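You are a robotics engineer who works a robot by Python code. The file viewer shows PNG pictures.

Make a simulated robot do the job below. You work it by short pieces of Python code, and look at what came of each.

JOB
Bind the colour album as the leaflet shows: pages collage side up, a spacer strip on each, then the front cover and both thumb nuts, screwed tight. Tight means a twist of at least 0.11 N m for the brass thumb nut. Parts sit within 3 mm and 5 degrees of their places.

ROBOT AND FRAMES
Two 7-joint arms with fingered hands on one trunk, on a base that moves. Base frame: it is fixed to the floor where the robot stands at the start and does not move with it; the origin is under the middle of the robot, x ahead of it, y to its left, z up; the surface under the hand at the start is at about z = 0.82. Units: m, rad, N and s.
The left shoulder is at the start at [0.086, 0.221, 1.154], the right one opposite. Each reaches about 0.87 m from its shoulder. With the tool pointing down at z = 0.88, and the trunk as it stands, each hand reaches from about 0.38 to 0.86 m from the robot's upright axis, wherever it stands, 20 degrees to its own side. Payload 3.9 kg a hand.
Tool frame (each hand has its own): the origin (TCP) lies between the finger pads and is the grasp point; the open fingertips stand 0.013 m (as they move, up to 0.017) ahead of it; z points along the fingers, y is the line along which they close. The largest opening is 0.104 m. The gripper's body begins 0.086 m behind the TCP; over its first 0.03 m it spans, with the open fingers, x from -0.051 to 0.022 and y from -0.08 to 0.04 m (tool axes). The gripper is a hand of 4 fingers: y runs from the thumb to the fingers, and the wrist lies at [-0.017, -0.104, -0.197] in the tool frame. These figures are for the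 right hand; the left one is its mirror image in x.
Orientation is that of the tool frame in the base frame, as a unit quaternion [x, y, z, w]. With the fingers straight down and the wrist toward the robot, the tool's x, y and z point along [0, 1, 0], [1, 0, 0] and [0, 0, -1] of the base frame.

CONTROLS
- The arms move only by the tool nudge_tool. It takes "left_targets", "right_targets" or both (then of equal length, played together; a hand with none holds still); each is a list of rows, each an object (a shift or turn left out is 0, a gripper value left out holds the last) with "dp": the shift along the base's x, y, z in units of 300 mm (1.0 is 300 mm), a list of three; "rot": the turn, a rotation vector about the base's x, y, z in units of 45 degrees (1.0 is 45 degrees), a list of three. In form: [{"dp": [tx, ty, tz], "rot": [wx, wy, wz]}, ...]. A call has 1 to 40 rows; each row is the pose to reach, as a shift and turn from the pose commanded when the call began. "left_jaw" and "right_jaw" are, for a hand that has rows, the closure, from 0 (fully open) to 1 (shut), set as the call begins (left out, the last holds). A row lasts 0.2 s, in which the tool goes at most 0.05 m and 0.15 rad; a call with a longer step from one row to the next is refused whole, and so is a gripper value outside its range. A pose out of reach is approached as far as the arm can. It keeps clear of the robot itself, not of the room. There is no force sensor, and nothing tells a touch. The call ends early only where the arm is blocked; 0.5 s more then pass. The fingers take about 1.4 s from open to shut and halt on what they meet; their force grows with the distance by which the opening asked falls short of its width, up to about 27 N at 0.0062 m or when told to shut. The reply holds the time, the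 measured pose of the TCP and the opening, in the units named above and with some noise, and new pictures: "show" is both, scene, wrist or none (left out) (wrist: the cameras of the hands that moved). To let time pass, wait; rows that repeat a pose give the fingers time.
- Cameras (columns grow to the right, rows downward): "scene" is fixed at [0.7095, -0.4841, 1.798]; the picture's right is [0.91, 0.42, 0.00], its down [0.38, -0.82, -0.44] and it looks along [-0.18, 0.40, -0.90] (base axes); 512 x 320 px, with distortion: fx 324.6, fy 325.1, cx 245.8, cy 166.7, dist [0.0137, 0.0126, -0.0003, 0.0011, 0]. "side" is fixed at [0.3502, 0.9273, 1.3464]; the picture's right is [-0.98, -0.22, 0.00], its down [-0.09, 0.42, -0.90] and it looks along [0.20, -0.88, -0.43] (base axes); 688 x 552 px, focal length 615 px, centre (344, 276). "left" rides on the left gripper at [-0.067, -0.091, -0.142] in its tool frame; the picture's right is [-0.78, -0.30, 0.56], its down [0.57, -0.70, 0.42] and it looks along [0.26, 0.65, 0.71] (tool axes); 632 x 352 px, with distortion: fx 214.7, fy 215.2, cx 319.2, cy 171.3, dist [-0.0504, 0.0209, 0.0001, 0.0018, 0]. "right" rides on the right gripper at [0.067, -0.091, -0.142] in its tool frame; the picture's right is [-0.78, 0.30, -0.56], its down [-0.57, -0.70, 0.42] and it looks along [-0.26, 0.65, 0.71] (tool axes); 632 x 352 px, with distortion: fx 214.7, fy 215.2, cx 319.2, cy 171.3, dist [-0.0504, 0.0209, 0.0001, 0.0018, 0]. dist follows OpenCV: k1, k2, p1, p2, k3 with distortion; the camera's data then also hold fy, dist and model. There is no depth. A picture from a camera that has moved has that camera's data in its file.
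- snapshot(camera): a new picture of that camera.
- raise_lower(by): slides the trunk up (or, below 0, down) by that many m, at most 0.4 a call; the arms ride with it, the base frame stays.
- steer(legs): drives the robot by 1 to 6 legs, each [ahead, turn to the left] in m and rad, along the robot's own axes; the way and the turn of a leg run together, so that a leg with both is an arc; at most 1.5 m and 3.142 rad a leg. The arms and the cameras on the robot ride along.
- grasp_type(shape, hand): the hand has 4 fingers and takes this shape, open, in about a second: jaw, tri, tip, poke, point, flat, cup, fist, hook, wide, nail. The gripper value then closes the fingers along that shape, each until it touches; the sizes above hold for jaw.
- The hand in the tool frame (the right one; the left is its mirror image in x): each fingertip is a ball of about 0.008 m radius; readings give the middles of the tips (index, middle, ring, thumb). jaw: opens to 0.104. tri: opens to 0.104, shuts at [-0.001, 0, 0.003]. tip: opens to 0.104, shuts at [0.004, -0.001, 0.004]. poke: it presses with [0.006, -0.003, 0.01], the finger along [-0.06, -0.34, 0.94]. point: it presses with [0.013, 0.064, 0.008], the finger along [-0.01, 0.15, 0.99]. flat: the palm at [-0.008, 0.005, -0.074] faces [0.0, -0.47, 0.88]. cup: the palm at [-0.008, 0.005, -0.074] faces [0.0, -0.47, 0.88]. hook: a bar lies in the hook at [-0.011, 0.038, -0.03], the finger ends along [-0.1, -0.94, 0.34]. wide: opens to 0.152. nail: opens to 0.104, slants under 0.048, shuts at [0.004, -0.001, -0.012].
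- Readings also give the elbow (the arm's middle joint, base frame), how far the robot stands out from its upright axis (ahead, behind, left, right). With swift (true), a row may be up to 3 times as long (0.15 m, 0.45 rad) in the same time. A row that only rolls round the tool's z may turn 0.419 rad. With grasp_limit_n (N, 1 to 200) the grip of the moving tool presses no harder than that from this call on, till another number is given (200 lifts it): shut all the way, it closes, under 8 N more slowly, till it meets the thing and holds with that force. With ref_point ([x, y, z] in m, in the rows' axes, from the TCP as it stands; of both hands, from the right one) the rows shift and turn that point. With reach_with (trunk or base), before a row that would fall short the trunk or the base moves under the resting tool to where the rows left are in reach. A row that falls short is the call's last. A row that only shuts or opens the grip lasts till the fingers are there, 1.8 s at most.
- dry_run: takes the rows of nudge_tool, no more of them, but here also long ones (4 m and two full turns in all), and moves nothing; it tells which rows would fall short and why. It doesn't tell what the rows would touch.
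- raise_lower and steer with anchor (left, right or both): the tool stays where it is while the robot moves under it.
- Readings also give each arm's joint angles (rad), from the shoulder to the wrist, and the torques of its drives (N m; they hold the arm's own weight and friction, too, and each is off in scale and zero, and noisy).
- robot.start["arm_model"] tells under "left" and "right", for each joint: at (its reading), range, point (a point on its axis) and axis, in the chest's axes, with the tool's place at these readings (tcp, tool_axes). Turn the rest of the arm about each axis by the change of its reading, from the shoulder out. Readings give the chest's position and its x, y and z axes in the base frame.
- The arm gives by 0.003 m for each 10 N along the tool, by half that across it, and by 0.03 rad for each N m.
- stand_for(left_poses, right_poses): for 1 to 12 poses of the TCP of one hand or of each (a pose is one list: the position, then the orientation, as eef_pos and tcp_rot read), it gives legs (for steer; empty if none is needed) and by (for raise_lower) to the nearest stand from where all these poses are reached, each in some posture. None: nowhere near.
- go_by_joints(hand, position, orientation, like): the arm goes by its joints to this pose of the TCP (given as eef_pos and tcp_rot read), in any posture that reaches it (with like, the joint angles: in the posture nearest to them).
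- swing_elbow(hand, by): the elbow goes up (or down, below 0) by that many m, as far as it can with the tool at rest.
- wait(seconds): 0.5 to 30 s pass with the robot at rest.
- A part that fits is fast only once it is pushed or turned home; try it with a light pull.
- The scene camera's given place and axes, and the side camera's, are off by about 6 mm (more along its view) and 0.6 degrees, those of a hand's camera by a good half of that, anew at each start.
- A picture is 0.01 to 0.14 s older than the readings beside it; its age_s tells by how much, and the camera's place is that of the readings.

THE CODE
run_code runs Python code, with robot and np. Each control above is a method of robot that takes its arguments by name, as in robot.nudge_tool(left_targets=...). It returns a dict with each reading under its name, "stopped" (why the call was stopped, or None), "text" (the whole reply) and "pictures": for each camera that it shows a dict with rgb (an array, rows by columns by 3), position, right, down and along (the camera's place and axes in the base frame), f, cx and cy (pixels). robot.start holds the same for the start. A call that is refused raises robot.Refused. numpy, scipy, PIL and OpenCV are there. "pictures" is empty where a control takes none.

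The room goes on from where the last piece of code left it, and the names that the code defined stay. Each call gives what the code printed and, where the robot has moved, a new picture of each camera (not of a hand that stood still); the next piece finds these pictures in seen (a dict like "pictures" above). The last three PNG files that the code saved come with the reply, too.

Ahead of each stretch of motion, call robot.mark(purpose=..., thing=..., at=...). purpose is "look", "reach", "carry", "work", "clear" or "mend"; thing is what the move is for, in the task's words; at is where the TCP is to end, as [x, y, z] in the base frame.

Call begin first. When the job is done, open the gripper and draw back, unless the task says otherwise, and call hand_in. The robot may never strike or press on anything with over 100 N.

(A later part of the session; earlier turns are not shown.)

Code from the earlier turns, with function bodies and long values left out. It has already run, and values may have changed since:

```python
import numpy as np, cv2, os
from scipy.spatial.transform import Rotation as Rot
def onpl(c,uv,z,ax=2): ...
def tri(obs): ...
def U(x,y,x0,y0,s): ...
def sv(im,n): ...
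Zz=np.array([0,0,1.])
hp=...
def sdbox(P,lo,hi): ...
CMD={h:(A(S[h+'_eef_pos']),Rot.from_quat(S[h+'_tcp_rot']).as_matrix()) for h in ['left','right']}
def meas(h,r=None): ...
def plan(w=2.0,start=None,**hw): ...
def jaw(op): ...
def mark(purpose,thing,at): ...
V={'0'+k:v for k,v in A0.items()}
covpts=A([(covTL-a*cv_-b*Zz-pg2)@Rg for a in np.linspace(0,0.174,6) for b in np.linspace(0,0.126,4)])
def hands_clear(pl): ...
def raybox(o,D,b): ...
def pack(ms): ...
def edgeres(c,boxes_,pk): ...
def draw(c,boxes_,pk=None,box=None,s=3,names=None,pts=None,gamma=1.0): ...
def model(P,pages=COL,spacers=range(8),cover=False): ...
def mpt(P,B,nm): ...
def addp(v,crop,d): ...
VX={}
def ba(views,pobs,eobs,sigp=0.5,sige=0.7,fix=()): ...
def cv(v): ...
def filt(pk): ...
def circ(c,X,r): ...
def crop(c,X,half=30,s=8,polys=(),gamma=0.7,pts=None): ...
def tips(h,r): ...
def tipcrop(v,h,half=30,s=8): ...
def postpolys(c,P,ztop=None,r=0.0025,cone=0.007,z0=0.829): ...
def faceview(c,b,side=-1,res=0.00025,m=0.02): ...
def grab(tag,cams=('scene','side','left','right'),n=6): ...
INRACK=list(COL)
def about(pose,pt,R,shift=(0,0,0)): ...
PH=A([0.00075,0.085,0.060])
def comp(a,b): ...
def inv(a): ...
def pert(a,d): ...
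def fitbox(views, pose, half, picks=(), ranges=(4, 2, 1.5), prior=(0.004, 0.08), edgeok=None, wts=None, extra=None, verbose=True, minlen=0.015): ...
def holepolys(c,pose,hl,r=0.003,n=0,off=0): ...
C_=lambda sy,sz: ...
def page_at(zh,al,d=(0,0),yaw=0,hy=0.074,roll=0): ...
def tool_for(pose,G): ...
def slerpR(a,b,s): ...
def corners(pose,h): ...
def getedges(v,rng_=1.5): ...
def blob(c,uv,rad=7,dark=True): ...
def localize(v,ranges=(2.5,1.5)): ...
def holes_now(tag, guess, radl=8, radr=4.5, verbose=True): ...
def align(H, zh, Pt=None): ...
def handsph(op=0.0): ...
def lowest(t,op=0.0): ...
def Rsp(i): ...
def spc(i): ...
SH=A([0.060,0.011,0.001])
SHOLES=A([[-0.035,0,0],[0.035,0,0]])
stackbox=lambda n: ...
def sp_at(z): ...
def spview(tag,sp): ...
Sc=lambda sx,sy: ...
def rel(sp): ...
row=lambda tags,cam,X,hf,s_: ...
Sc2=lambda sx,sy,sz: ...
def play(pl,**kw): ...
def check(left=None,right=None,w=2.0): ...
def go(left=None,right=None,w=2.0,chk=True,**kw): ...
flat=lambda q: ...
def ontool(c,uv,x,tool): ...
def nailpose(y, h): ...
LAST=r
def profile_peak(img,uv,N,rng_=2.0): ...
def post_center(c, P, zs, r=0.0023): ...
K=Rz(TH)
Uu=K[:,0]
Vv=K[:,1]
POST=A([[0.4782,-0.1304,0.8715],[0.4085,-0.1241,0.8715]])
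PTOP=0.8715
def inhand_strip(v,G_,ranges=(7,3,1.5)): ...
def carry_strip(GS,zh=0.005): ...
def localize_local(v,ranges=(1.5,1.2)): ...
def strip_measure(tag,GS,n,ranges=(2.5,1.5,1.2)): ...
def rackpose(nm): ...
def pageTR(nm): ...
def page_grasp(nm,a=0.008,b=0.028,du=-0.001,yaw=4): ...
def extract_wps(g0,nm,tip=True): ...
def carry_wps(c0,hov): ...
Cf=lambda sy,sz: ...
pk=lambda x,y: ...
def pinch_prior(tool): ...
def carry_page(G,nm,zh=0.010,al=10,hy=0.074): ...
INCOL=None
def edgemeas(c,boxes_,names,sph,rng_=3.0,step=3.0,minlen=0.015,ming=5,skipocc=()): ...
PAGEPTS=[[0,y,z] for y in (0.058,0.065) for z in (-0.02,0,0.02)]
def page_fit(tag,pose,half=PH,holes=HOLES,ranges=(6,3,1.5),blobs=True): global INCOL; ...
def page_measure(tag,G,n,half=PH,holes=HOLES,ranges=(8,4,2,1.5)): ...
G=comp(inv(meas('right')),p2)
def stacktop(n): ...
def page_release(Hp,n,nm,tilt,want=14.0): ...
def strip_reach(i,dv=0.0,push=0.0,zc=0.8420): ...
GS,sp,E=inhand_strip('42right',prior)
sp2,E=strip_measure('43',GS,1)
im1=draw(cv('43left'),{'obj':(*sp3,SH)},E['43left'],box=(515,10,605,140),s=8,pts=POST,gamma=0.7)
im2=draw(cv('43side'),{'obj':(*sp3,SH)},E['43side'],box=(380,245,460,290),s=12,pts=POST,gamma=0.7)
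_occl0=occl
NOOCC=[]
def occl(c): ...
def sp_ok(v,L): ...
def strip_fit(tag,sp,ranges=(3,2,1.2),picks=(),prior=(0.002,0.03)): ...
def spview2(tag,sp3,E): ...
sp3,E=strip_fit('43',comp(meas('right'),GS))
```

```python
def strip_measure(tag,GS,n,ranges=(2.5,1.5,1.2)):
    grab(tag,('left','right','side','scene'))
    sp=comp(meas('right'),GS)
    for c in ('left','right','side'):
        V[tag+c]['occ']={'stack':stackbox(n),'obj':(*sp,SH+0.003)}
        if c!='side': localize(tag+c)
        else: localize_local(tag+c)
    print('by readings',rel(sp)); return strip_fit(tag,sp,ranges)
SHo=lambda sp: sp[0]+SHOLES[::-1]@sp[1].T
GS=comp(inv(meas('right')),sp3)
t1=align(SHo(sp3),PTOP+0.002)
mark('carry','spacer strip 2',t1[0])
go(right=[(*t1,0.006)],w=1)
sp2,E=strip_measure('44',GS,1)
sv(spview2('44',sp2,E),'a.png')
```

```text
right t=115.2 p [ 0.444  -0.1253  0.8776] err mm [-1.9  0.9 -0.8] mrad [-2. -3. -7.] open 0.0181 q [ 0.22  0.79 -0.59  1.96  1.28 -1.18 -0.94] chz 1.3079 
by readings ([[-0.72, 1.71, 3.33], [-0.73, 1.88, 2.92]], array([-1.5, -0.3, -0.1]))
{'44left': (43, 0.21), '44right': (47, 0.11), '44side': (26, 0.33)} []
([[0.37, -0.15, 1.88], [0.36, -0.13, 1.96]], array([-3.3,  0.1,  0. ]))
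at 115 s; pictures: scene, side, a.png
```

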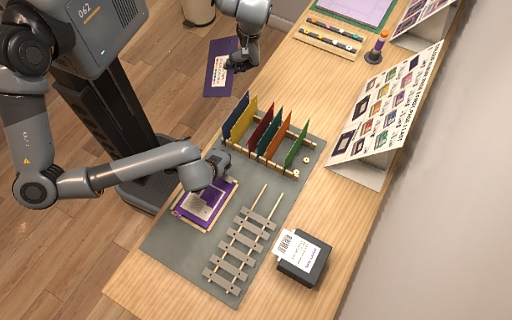

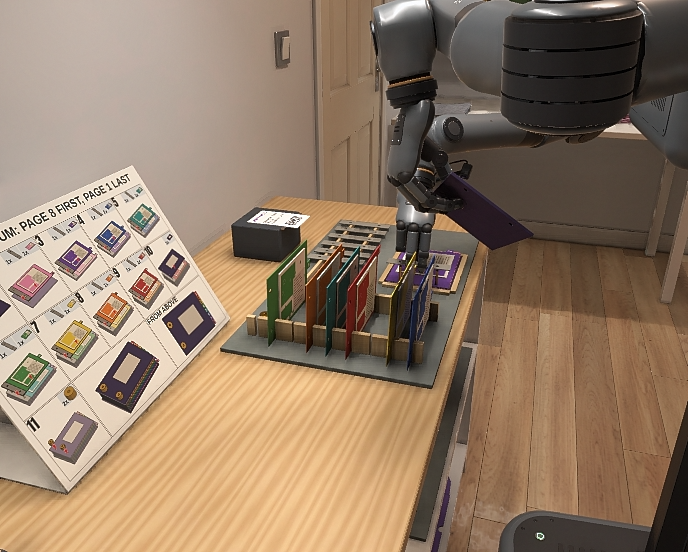

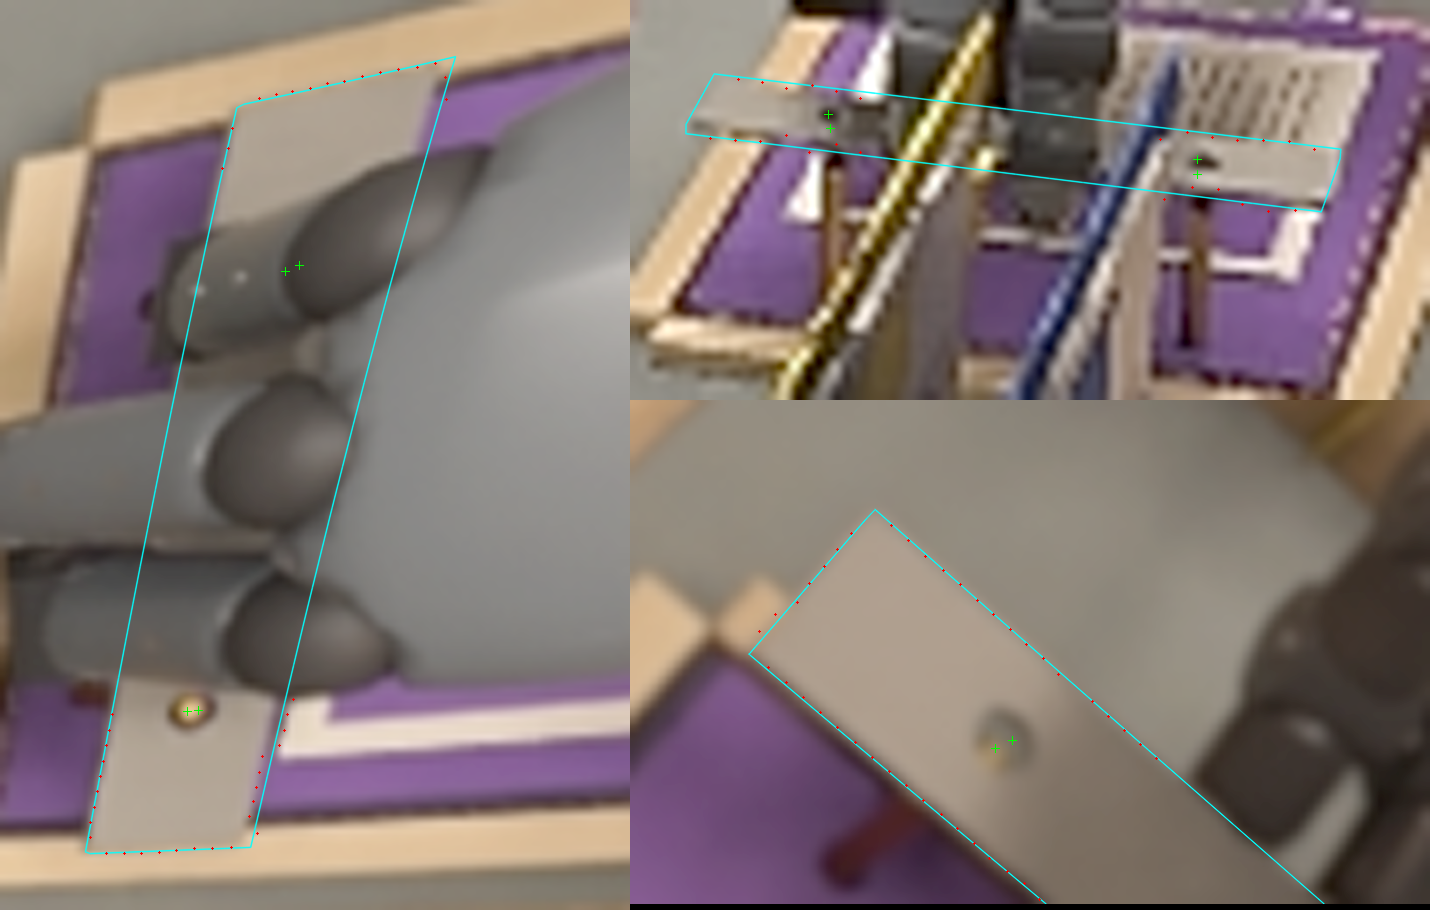

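```python
cl,cr=cv('44left'),cv('44right')
uL=U(191,711,515,10,7); uR=U(1003-630,738-400,240,150,8)
print(uL,uR,blob(cl,uL,6),blob(cr,uR,7))
print(cl['position'],cr['position'])
im=np.hstack([crop(cl,POST[1],14,28,pts=POST),crop(cr,POST[1],14,28,pts=POST)]); sv(im,'a.png')
print(VX['44left'],VX['44right'],VX['43left'],VX['43right'])
```

```text
[541.8571 111.1429] [286.1875 191.8125] [542.0785 109.2374] [287.0148 191.0307]
[0.4657 0.0376 1.2254] [ 0.3704 -0.2209  1.0136]
[-0.0006 -0.0012 -0.0001  0.0011 -0.0024  0.002 ] [-0.0007 -0.0002  0.0002  0.0002 -0.      0.002 ] [-0.0006 -0.0011 -0.0002  0.001  -0.0023  0.0019] [-0.0002 -0.0002  0.     -0.0001  0.0008  0.0025]
at 115 s; pictures: a.png
```

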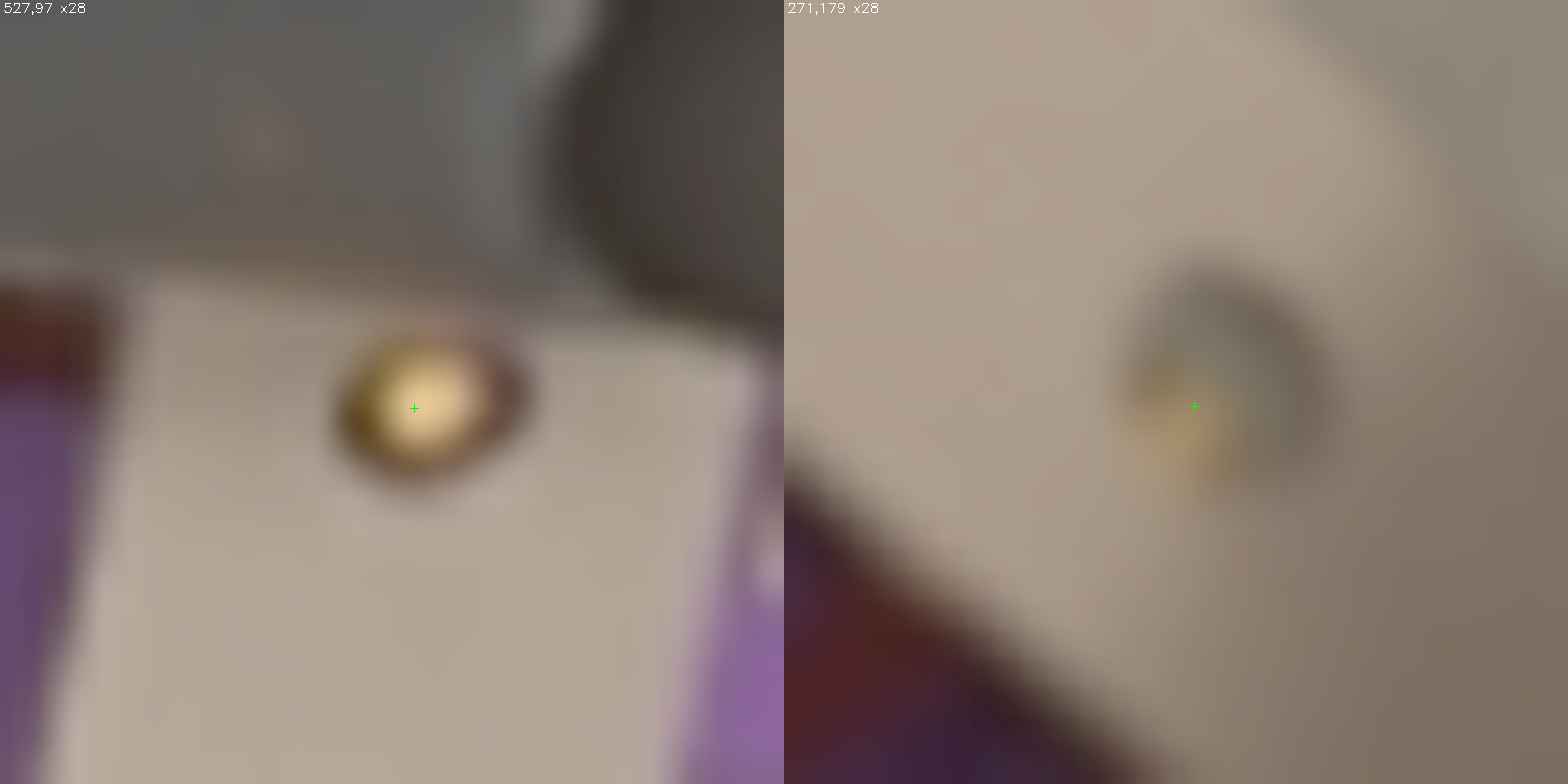

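```python
Xh,e=tri([(cl,U(432,405,527,97,28)),(cr,U(442,377,271,179,28))]); print((Xh-POST[1])@K*1e3,e)
Xp,e=tri([(cl,U(428,400,527,97,28)),(cr,U(401,425,271,179,28))]); print((Xp-POST[1])@K*1e3,e)
print((Xh-Xp)@K*1e3)
```

```text
[0.1071 0.2409 1.6807] [array([-0.1,  0.1]), array([0.1, 0.2])]
[ 0.2094 -0.5386 -0.2849] [array([-0.,  0.]), array([0. , 0.1])]
[-0.1022  0.7794  1.9656]
at 115 s; pictures: none, as the robot has not moved
```

```python
GS=comp(inv(meas('right')),sp2)
t2=(CMD['right'][0]-0.0004*Vv-0.0001*Uu-[0,0,0.0042],CMD['right'][1])
mark('carry','spacer strip 2',t2[0])
go(right=[(*t2,0.004)],w=1)
sp2,E=strip_measure('45',GS,1)
sv(spview2('45',sp2,E),'a.png')
```

```text
right t=116.2 p [ 0.4445 -0.126   0.8717] err mm [-1.2  0.6 -2.5] mrad [-3.  0. -5.] open 0.0181 q [ 0.22  0.79 -0.6   1.95  1.28 -1.17 -0.96] chz 1.3079 
by readings ([[0.92, -0.73, -4.16], [0.91, -0.86, -3.8]], array([-3.4,  0.3,  0.2]))
{'45left': (44, 0.15), '45right': (47, 0.12), '45side': (26, 0.27)} []
([[0.64, -0.03, -3.02], [0.62, -0.23, -2.88]], array([-3.7,  0.1,  0.2]))
at 116 s; pictures: scene, right, side, a.png
```

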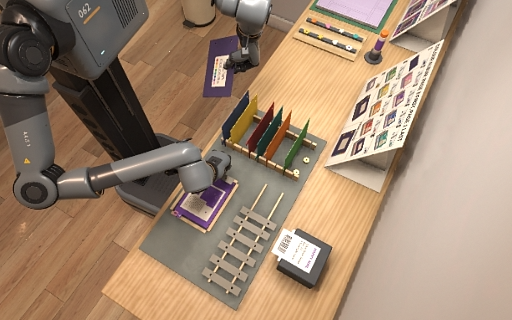

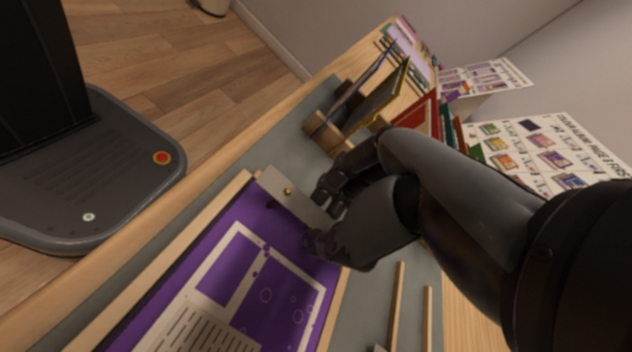

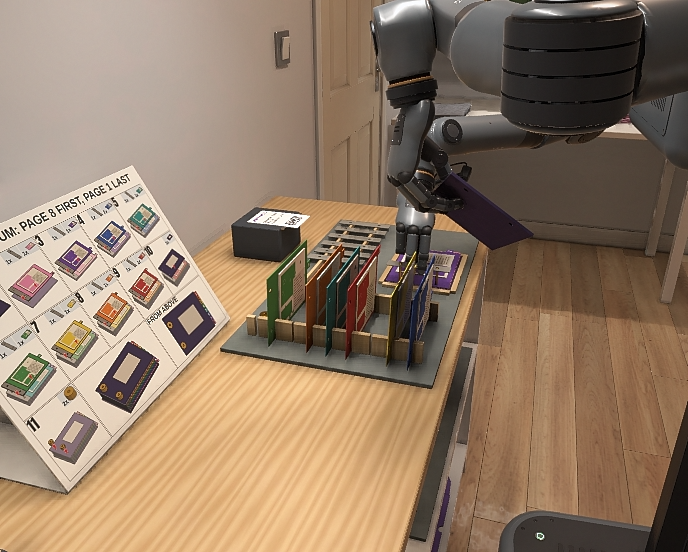

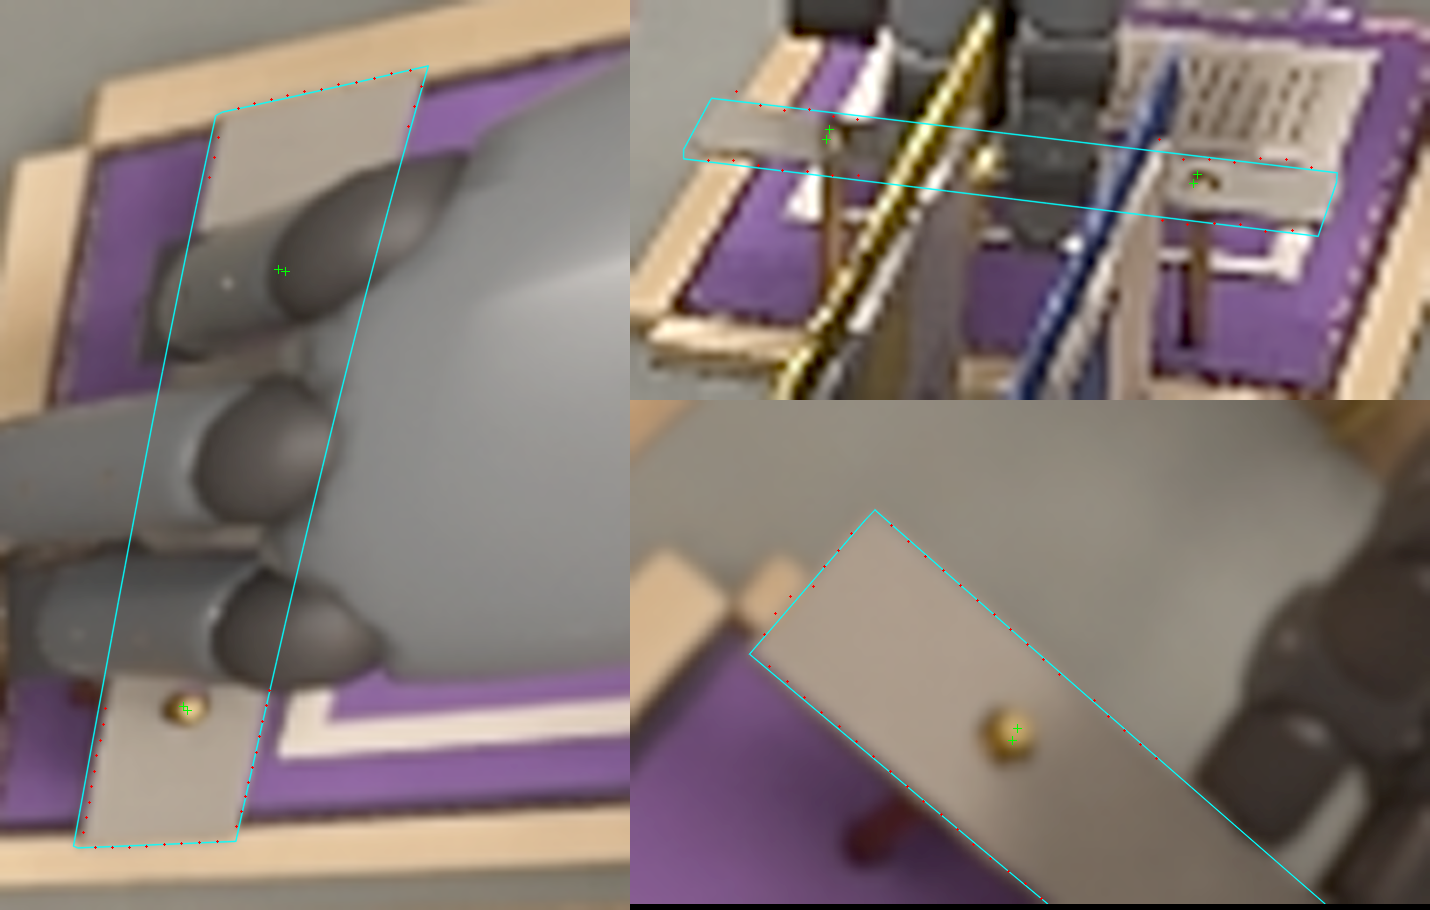

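```python
mark('clear','spacer strip 2',CMD['right'][0])
play({'right':[CMD['right']]*3},rjaw=jaw(0.036),grasp_limit_n=22)
grab('46',('left','right','side'),3)
sv(np.hstack([crop(cv('46left'),POST.mean(0),70,5,pts=POST),crop(cv('46right'),POST.mean(0),70,5,pts=POST)]),'a.png')
print(pageTR('blue'),pageTR('yellow'),G)
```

```text
right t=117.8 p [ 0.4446 -0.1259  0.8718] err mm [-1.1  0.7 -2.4] mrad [-3. -2. -3.] open 0.0366 q [ 0.22  0.79 -0.6   1.95  1.28 -1.17 -0.96] chz 1.3079 
[ 0.4097 -0.0086  0.9458] [ 0.4416 -0.0115  0.9458] (array([ 0.0182, -0.0018,  0.0784]), array([[-0.0837,  0.5489,  0.8317],
       [ 0.9961,  0.0219,  0.0858],
       [ 0.0289,  0.8356, -0.5486]]))
at 118 s; pictures: scene, right, side, a.png
```

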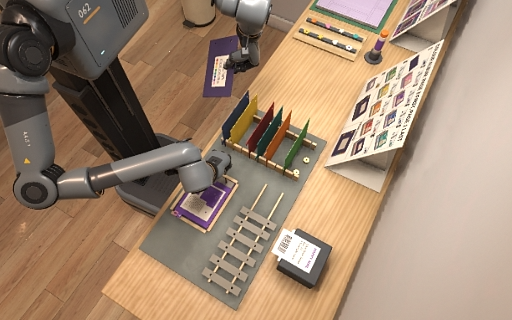

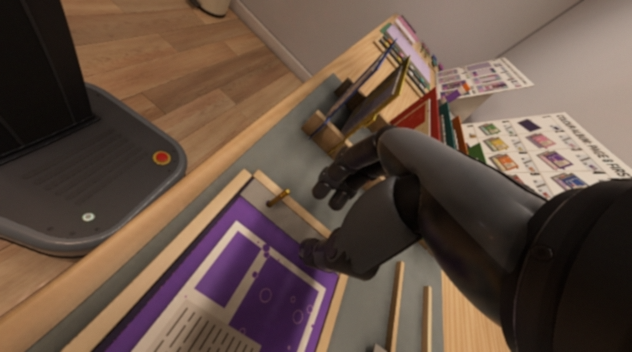

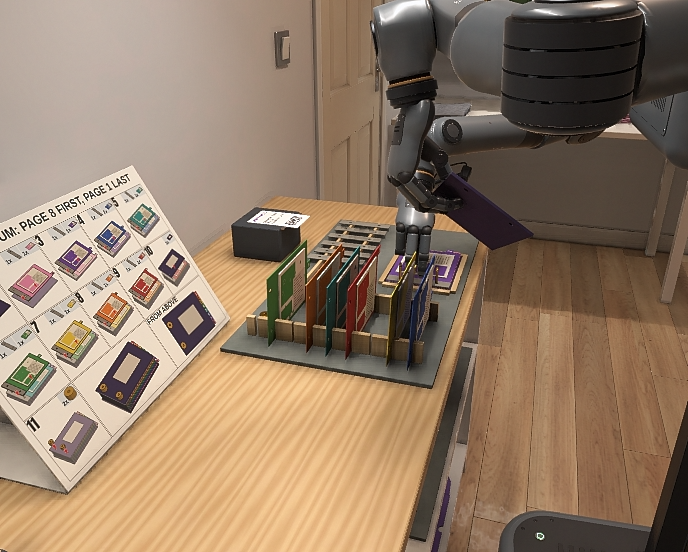

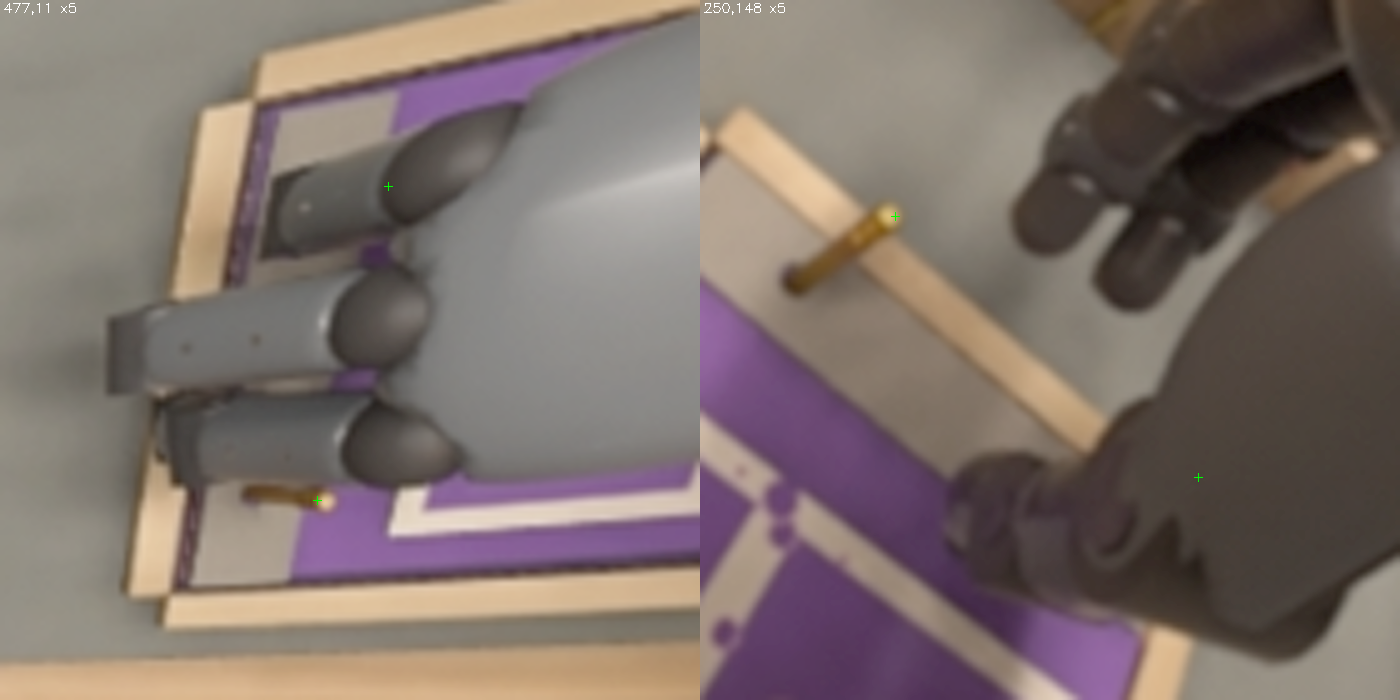

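```python
TABZ={'red':0,'orange':1,'yellow':2,'green':3,'teal':4,'blue':5,'purple':6,'pink':7}
def rackclear(t,op,skip=()):
    s=handsph(op); s=np.r_[s,[[0,-0.025-op/2,-0.02,0.011],[0,-0.035-op/2,-0.05,0.013],[0,-0.03,-0.08,0.02]]]
    P=t[0]+s[:,:3]@t[1].T; out={}
    for nm in INRACK:
        if nm in skip: continue
        c,R=rackpose(nm); L=(P-c)@R; k=TABZ[nm]
        d=np.minimum(sdbox(L,-PH,PH),sdbox(L,[-0.001,-0.099,0.06-0.015*(k+1)],[0.001,-0.085,0.06-0.015*k]))-s[:,3]
        out[nm]=d.min()
    dp=min((np.linalg.norm(np.c_[P[:,:2]-q[:2],np.maximum(P[:,2]-PTOP,0)],axis=1)-s[:,3]-0.0023).min() for q in POST); out['post']=dp
    k=min(out,key=out.get); return k,round(out[k]*1e3,1)
def page_reach_wps(nm,g):
    c0=CMD['right']
    return [(c0[0]+0.028*Zz,c0[1],0.025),(g[0]-0.085*Vv+0.012*Zz-0.02*Uu,g[1]),(g[0]-0.035*Vv,g[1],0.03),(*g,0.012)]
nm='blue'; g=page_grasp(nm,0.008,0.018); Rw=page_reach_wps(nm,g); pl=plan(right=Rw)
print(len(pl['right']),[rackclear(t,0.02 if i<5 else 0.008,skip=(nm,) if i>len(pl['right'])-5 else ()) for i,t in enumerate(pl['right'])]); print(hands_clear(pl))
check(right=Rw)
pl_,Rl=CMD['left']; LP=pl_+np.r_[hp,covpts]@Rl.T; print(LP.min(0),LP.max(0))
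Gb=comp(inv(g),rackpose(nm))
ex=plan(right=extract_wps(g,nm,False),start={'right':g,'left':CMD['left']})
for t in ex['right']:
    q=comp(t,Gb); print(round(sdbox((LP-q[0])@q[1],-PH,PH).min(),3),rackclear(t,0,skip=(nm,)),end='; ')
print(hands_clear(ex))
```

```text
23 [('post', np.float64(15.0)), ('post', np.float64(22.6)), ('post', np.float64(30.1)), ('post', np.float64(31.3)), ('post', np.float64(27.8)), ('post', np.float64(27.0)), ('post', np.float64(27.2)), ('post', np.float64(28.9)), ('post', np.float64(31.9)), ('post', np.float64(36.0)), ('post', np.float64(38.1)), ('post', np.float64(35.6)), ('post', np.float64(34.0)), ('post', np.float64(33.6)), ('post', np.float64(34.7)), ('post', np.float64(37.3)), ('post', np.float64(38.8)), ('blue', np.float64(37.2)), ('blue', np.float64(16.8)), ('yellow', np.float64(7.4)), ('yellow', np.float64(1.4)), ('yellow', np.float64(1.4)), ('yellow', np.float64(0.6))]
[0.139 0.133 0.129 0.127 0.127 0.129 0.131 0.135 0.137 0.138 0.14  0.141 0.138 0.133 0.126 0.119 0.111 0.1   0.092 0.087 0.083 0.082 0.081]
[0.2821 0.0226 0.9859] [0.5257 0.1962 1.3341]
0.087 ('yellow', np.float64(4.2)); 0.081 ('yellow', np.float64(4.1)); 0.069 ('yellow', np.float64(3.8)); 0.058 ('yellow', np.float64(9.9)); 0.047 ('yellow', np.float64(24.4)); 0.04 ('yellow', np.float64(34.9)); 0.037 ('yellow', np.float64(39.3)); [0.078 0.072 0.063 0.057 0.049 0.049 0.05 ]
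at 118 s; pictures: scene, side
```

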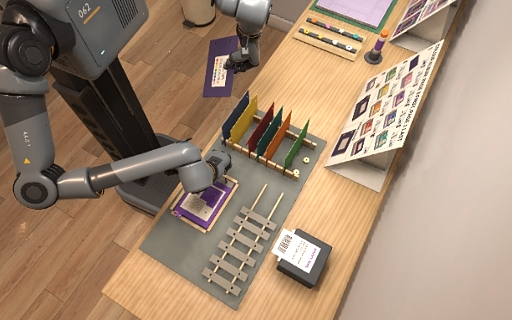

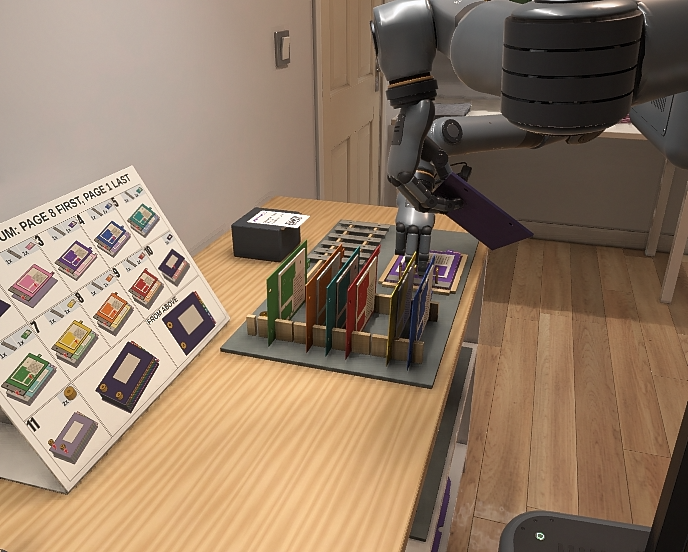

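```python
c=cv('46left')
Bx={k:(*rackpose(k),PH) for k in INRACK}
sv(draw(c,Bx,None,box=(250,0,500,200),s=5,gamma=0.7),'a.png')
c=cv('46right')
sv(draw(c,Bx,None,box=(290,40,480,170),s=6,gamma=0.7),'b.png')
```

```text
at 118 s; pictures: a.png, b.png
```

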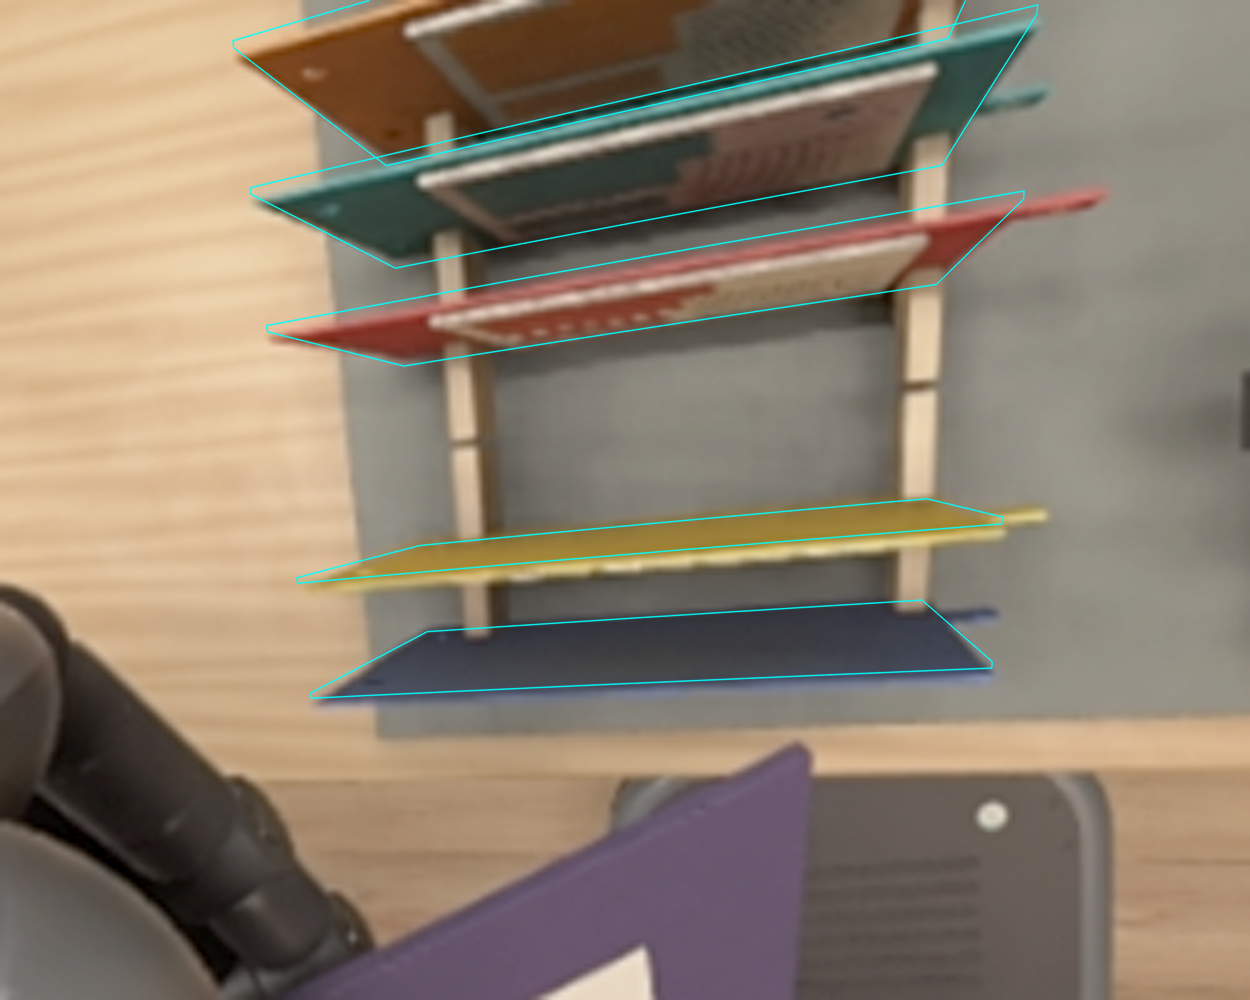

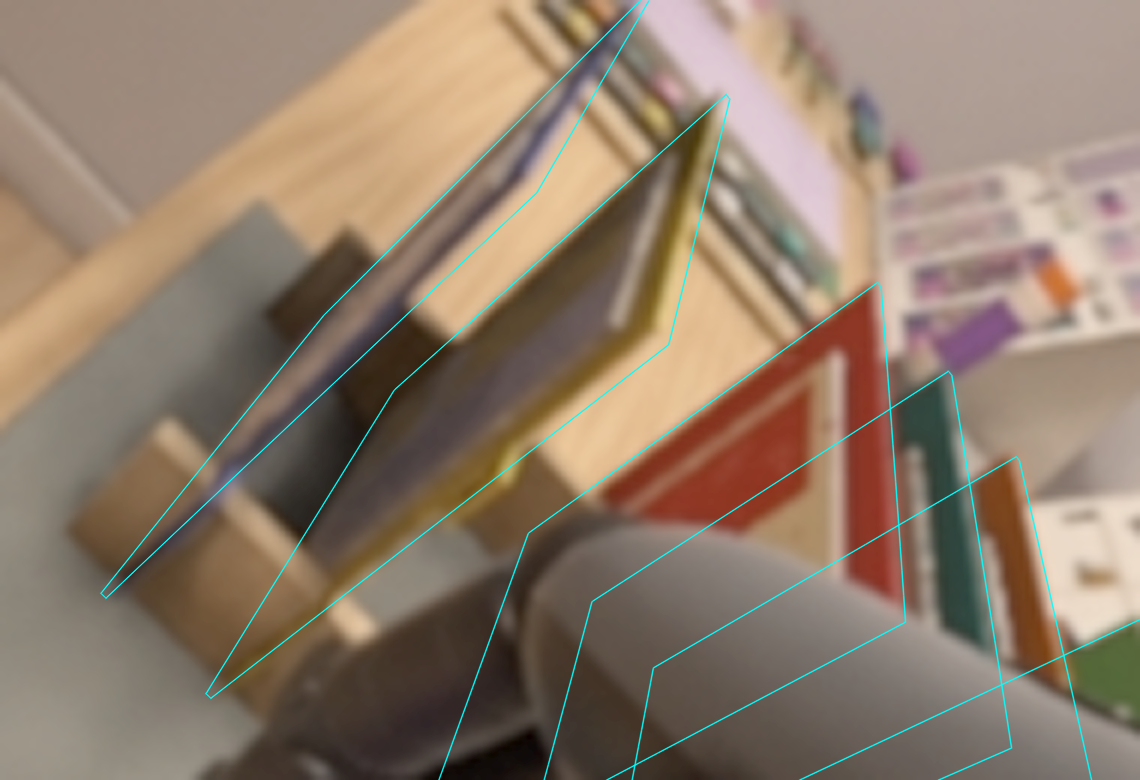

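```python
for cam in ('left','right'):
    V['46'+cam]['occ']={'stack':stackbox(2)}; 
    if cam=='left': VX['46left']=VX['45left'].copy()
    print(localize('46'+cam))
cl,cr=cv('46left'),cv('46right')
for nm_,ul,ur in [('blue',U(993,677,250,0,5),U(522,180,290,40,6)),('yellow',U(1004,533,250,0,5),U(652,328,290,40,6))]:
    X,e=tri([(cl,ul),(cr,ur)]); print(nm_,(X-pageTR(nm_))@K*1e3,e, (onpl(cl,ul,0.9458)-pageTR(nm_))@K*1e3 if True else 0)
for nm_,ul in [('red',U(1024,207,250,0,5)),('teal',U(1038,22,250,0,5))]:
    print(nm_,(onpl(cl,ul,0.9458)-pageTR(nm_))@K*1e3)
sv(draw(cl,Bx,None,box=(250,0,500,200),s=5,gamma=0.7),'a.png')
```

```text
[-0.0005 -0.001  -0.0006  0.001  -0.0017  0.0021]
[0.0004 0.0003 0.0002 0.0002 0.0012 0.0014]
blue [-1.6254 -0.1233 -0.0116] [array([ 0. , -0.3]), array([-0.2, -0.3])] [[-1.92   -0.0924  0.    ]]
yellow [-1.9886 -0.2868  0.0711] [array([-0.1,  0.2]), array([0.1, 0.2])] [[-1.7864 -0.3475  0.    ]]
red [[-1.1598 -0.1398  0.    ]]
teal [[-1.0437 -0.3234  0.    ]]
at 118 s; pictures: a.png
```

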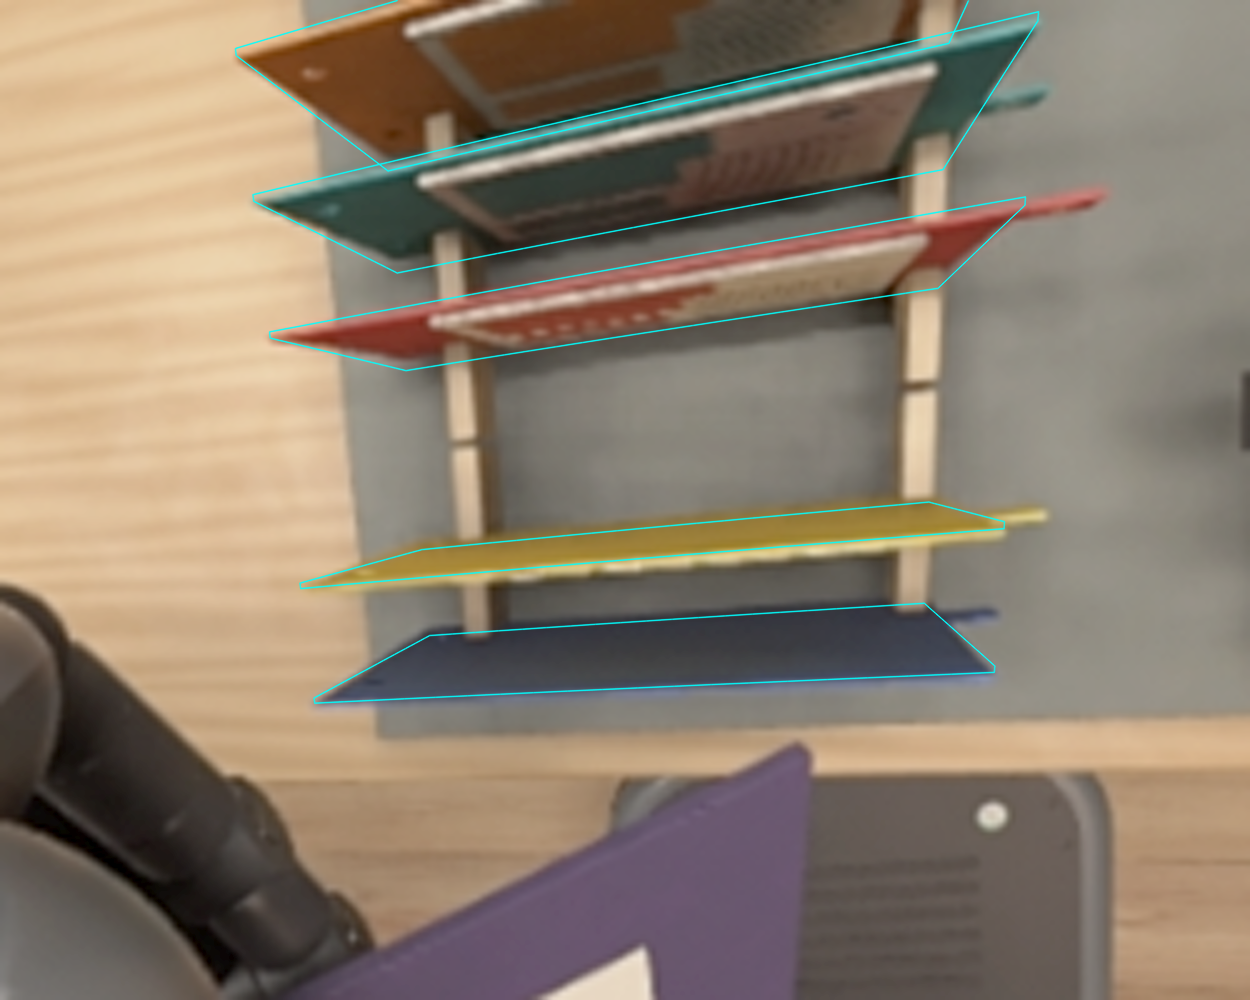

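```python
nm='blue'; g=page_grasp(nm,0.0085,0.018,du=-0.0025); Rw=page_reach_wps(nm,g)
mark('reach','blue page',g[0])
go(right=Rw,rjaw=jaw(0.008))
print((meas('right')[0]-pageTR(nm))@K*1e3,(tips('right',LAST)-pageTR(nm))@K*1e3)
grab('47',('left','right'),2)
sv(np.hstack([crop(cv('47left'),pageTR(nm),50,7),crop(cv('47right'),pageTR(nm),70,5)]),'a.png')
```

```text
right t=122.7 p [0.4085 0.     0.9265] err mm [ 0.5 -0.1 -1.3] mrad [ 0.  0. -2.] open 0.0068 q [-0.51  0.19 -0.59  2.18  0.24 -0.6   0.8 ] chz 1.308 
[ -1.9585   8.4673 -19.3   ] [[ 10.1829  15.5958 -14.8762]
 [ 10.0935   4.5915 -30.7472]
 [-13.2571 -52.6609 -13.0533]
 [-14.2394  11.9763 -21.1326]]
at 123 s; pictures: scene, right, side, a.png
```

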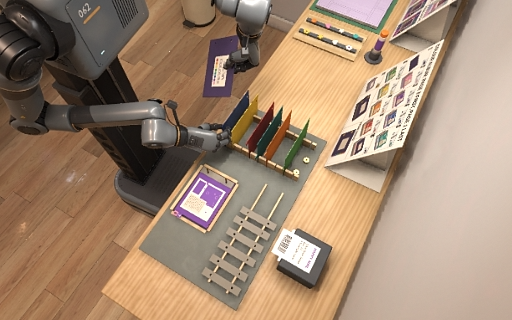

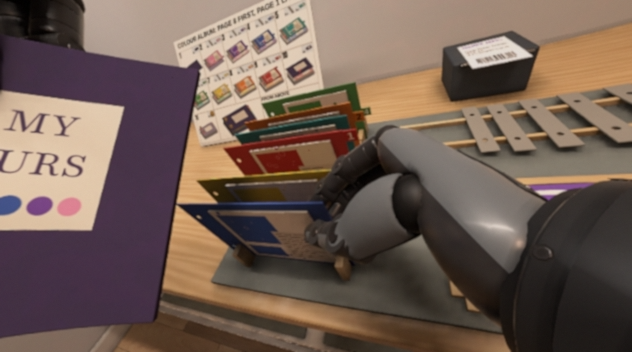

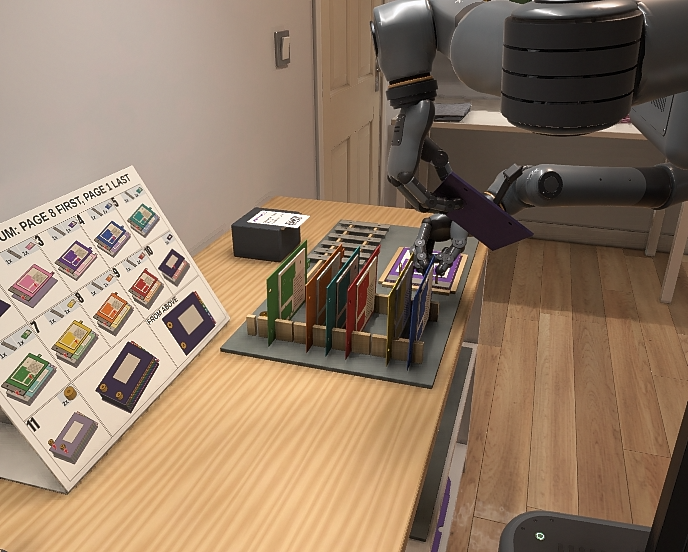

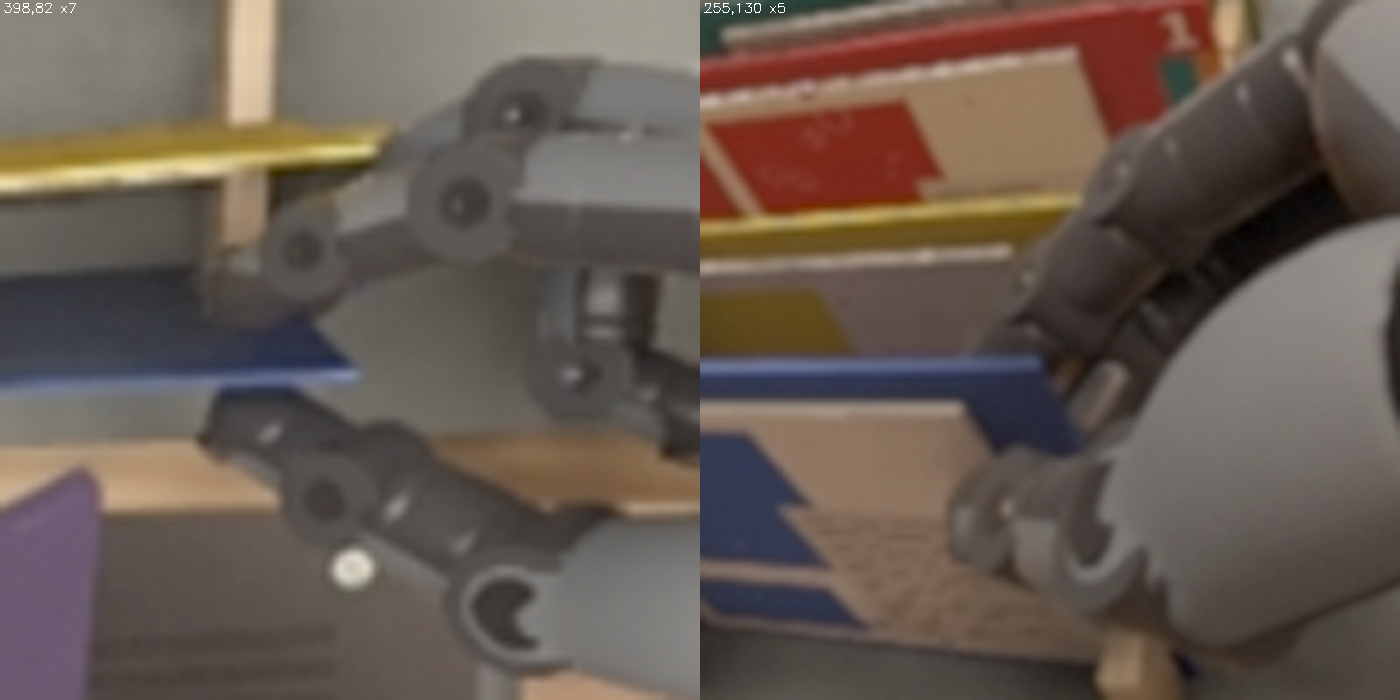

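```python
Gp=G
mark('carry','blue page',extract_wps(CMD['right'],nm,False)[-1][0])
play({'right':[CMD['right']]*2},rjaw=1.0,grasp_limit_n=22)
rp=rackpose(nm); rp=(rp[0]-0.0012*Uu,rp[1])
Gr=comp(inv(meas('right')),rp); print(Gr[0],Gp[0])
go(right=extract_wps(CMD['right'],nm,False)); INRACK.remove(nm)
grab('48',('left','right'),3)
print(Gr)
```

```text
right t=123.8 p [0.4089 0.0001 0.9265] err mm [ 0.9  0.  -1.3] mrad [ 0.  0. -2.] open 0.0 q [-0.51  0.19 -0.59  2.18  0.24 -0.6   0.8 ] chz 1.308 
[ 0.0102 -0.0051  0.0856] [ 0.0182 -0.0018  0.0784]
right t=125.6 p [ 0.4054 -0.0296  0.9884] err mm [-0.8  0.3 -1.4] mrad [-2.  3. -6.] open 0.0 q [-0.5   0.32 -0.55  2.38  0.29 -0.7   0.92] chz 1.308 
(array([ 0.0102, -0.0051,  0.0856]), array([[ 0.0411,  0.5718,  0.8194],
       [ 0.9974, -0.0715, -0.0002],
       [ 0.0585,  0.8173, -0.5733]]))
at 126 s; pictures: scene, right, side
```

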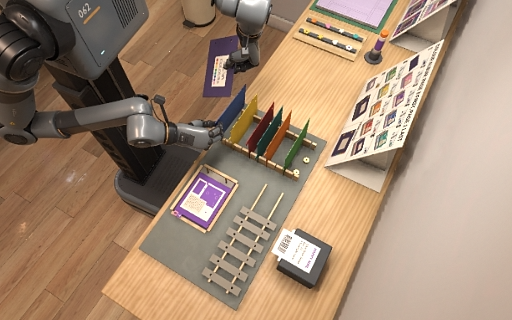

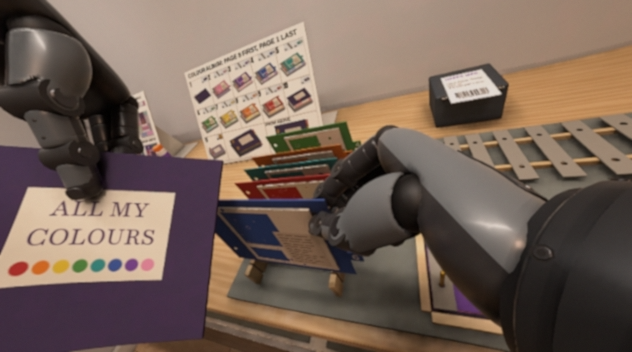

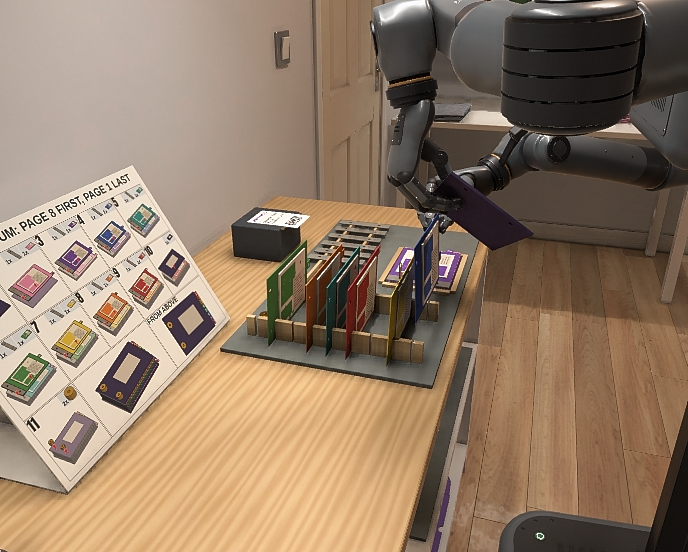

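```python
def inhand_page(tag,Gr,views=('left','right'),ranges=(10,5,2.5,1.5)):
    global INCOL
    pose=comp(meas('right'),Gr); INCOL=PAGEPTS
    for c in views:
        if c=='left': VX[tag+c]=VX['46left'].copy()
    try: p2,E=fitbox([tag+c for c in views],pose,PH,(),ranges=ranges,prior=(0.005,0.1))
    finally: INCOL=None
    return comp(inv(meas('right')),p2),p2,E
print(PAGEPTS)
Gm,p2,E=inhand_page('48',Gr)
def gdesc(G_):
    t=inv(G_); return (t[0]*1e3).round(1), np.degrees(Rot.from_matrix(Gr[1].T@G_[1]).as_rotvec()).round(1)
print(gdesc(Gr),gdesc(Gm),gdesc(Gp))
sv(np.vstack([draw(cv('48right'),{'obj':(*p2,PH)},E['48right'],box=(190,170,390,290),s=5,gamma=0.7),draw(cv('48left'),{'obj':(*p2,PH)},E['48left'],box=(320,90,520,190),s=5,gamma=0.7)]),'a.png')
```

```text
[[0, 0.058, -0.02], [0, 0.058, 0], [0, 0.058, 0.02], [0, 0.065, -0.02], [0, 0.065, 0], [0, 0.065, 0.02]]
{'48left': (61, 0.14), '48right': (56, 0.1)} []
(array([ -0.4, -76.2,  40.7]), array([0., 0., 0.])) (array([ -2. , -75.8,  38. ]), array([-0.7,  3.6, -1.8])) (array([  1.1, -75.4,  28. ]), array([-1.4,  5. , -5.4]))
at 126 s; pictures: a.png
```

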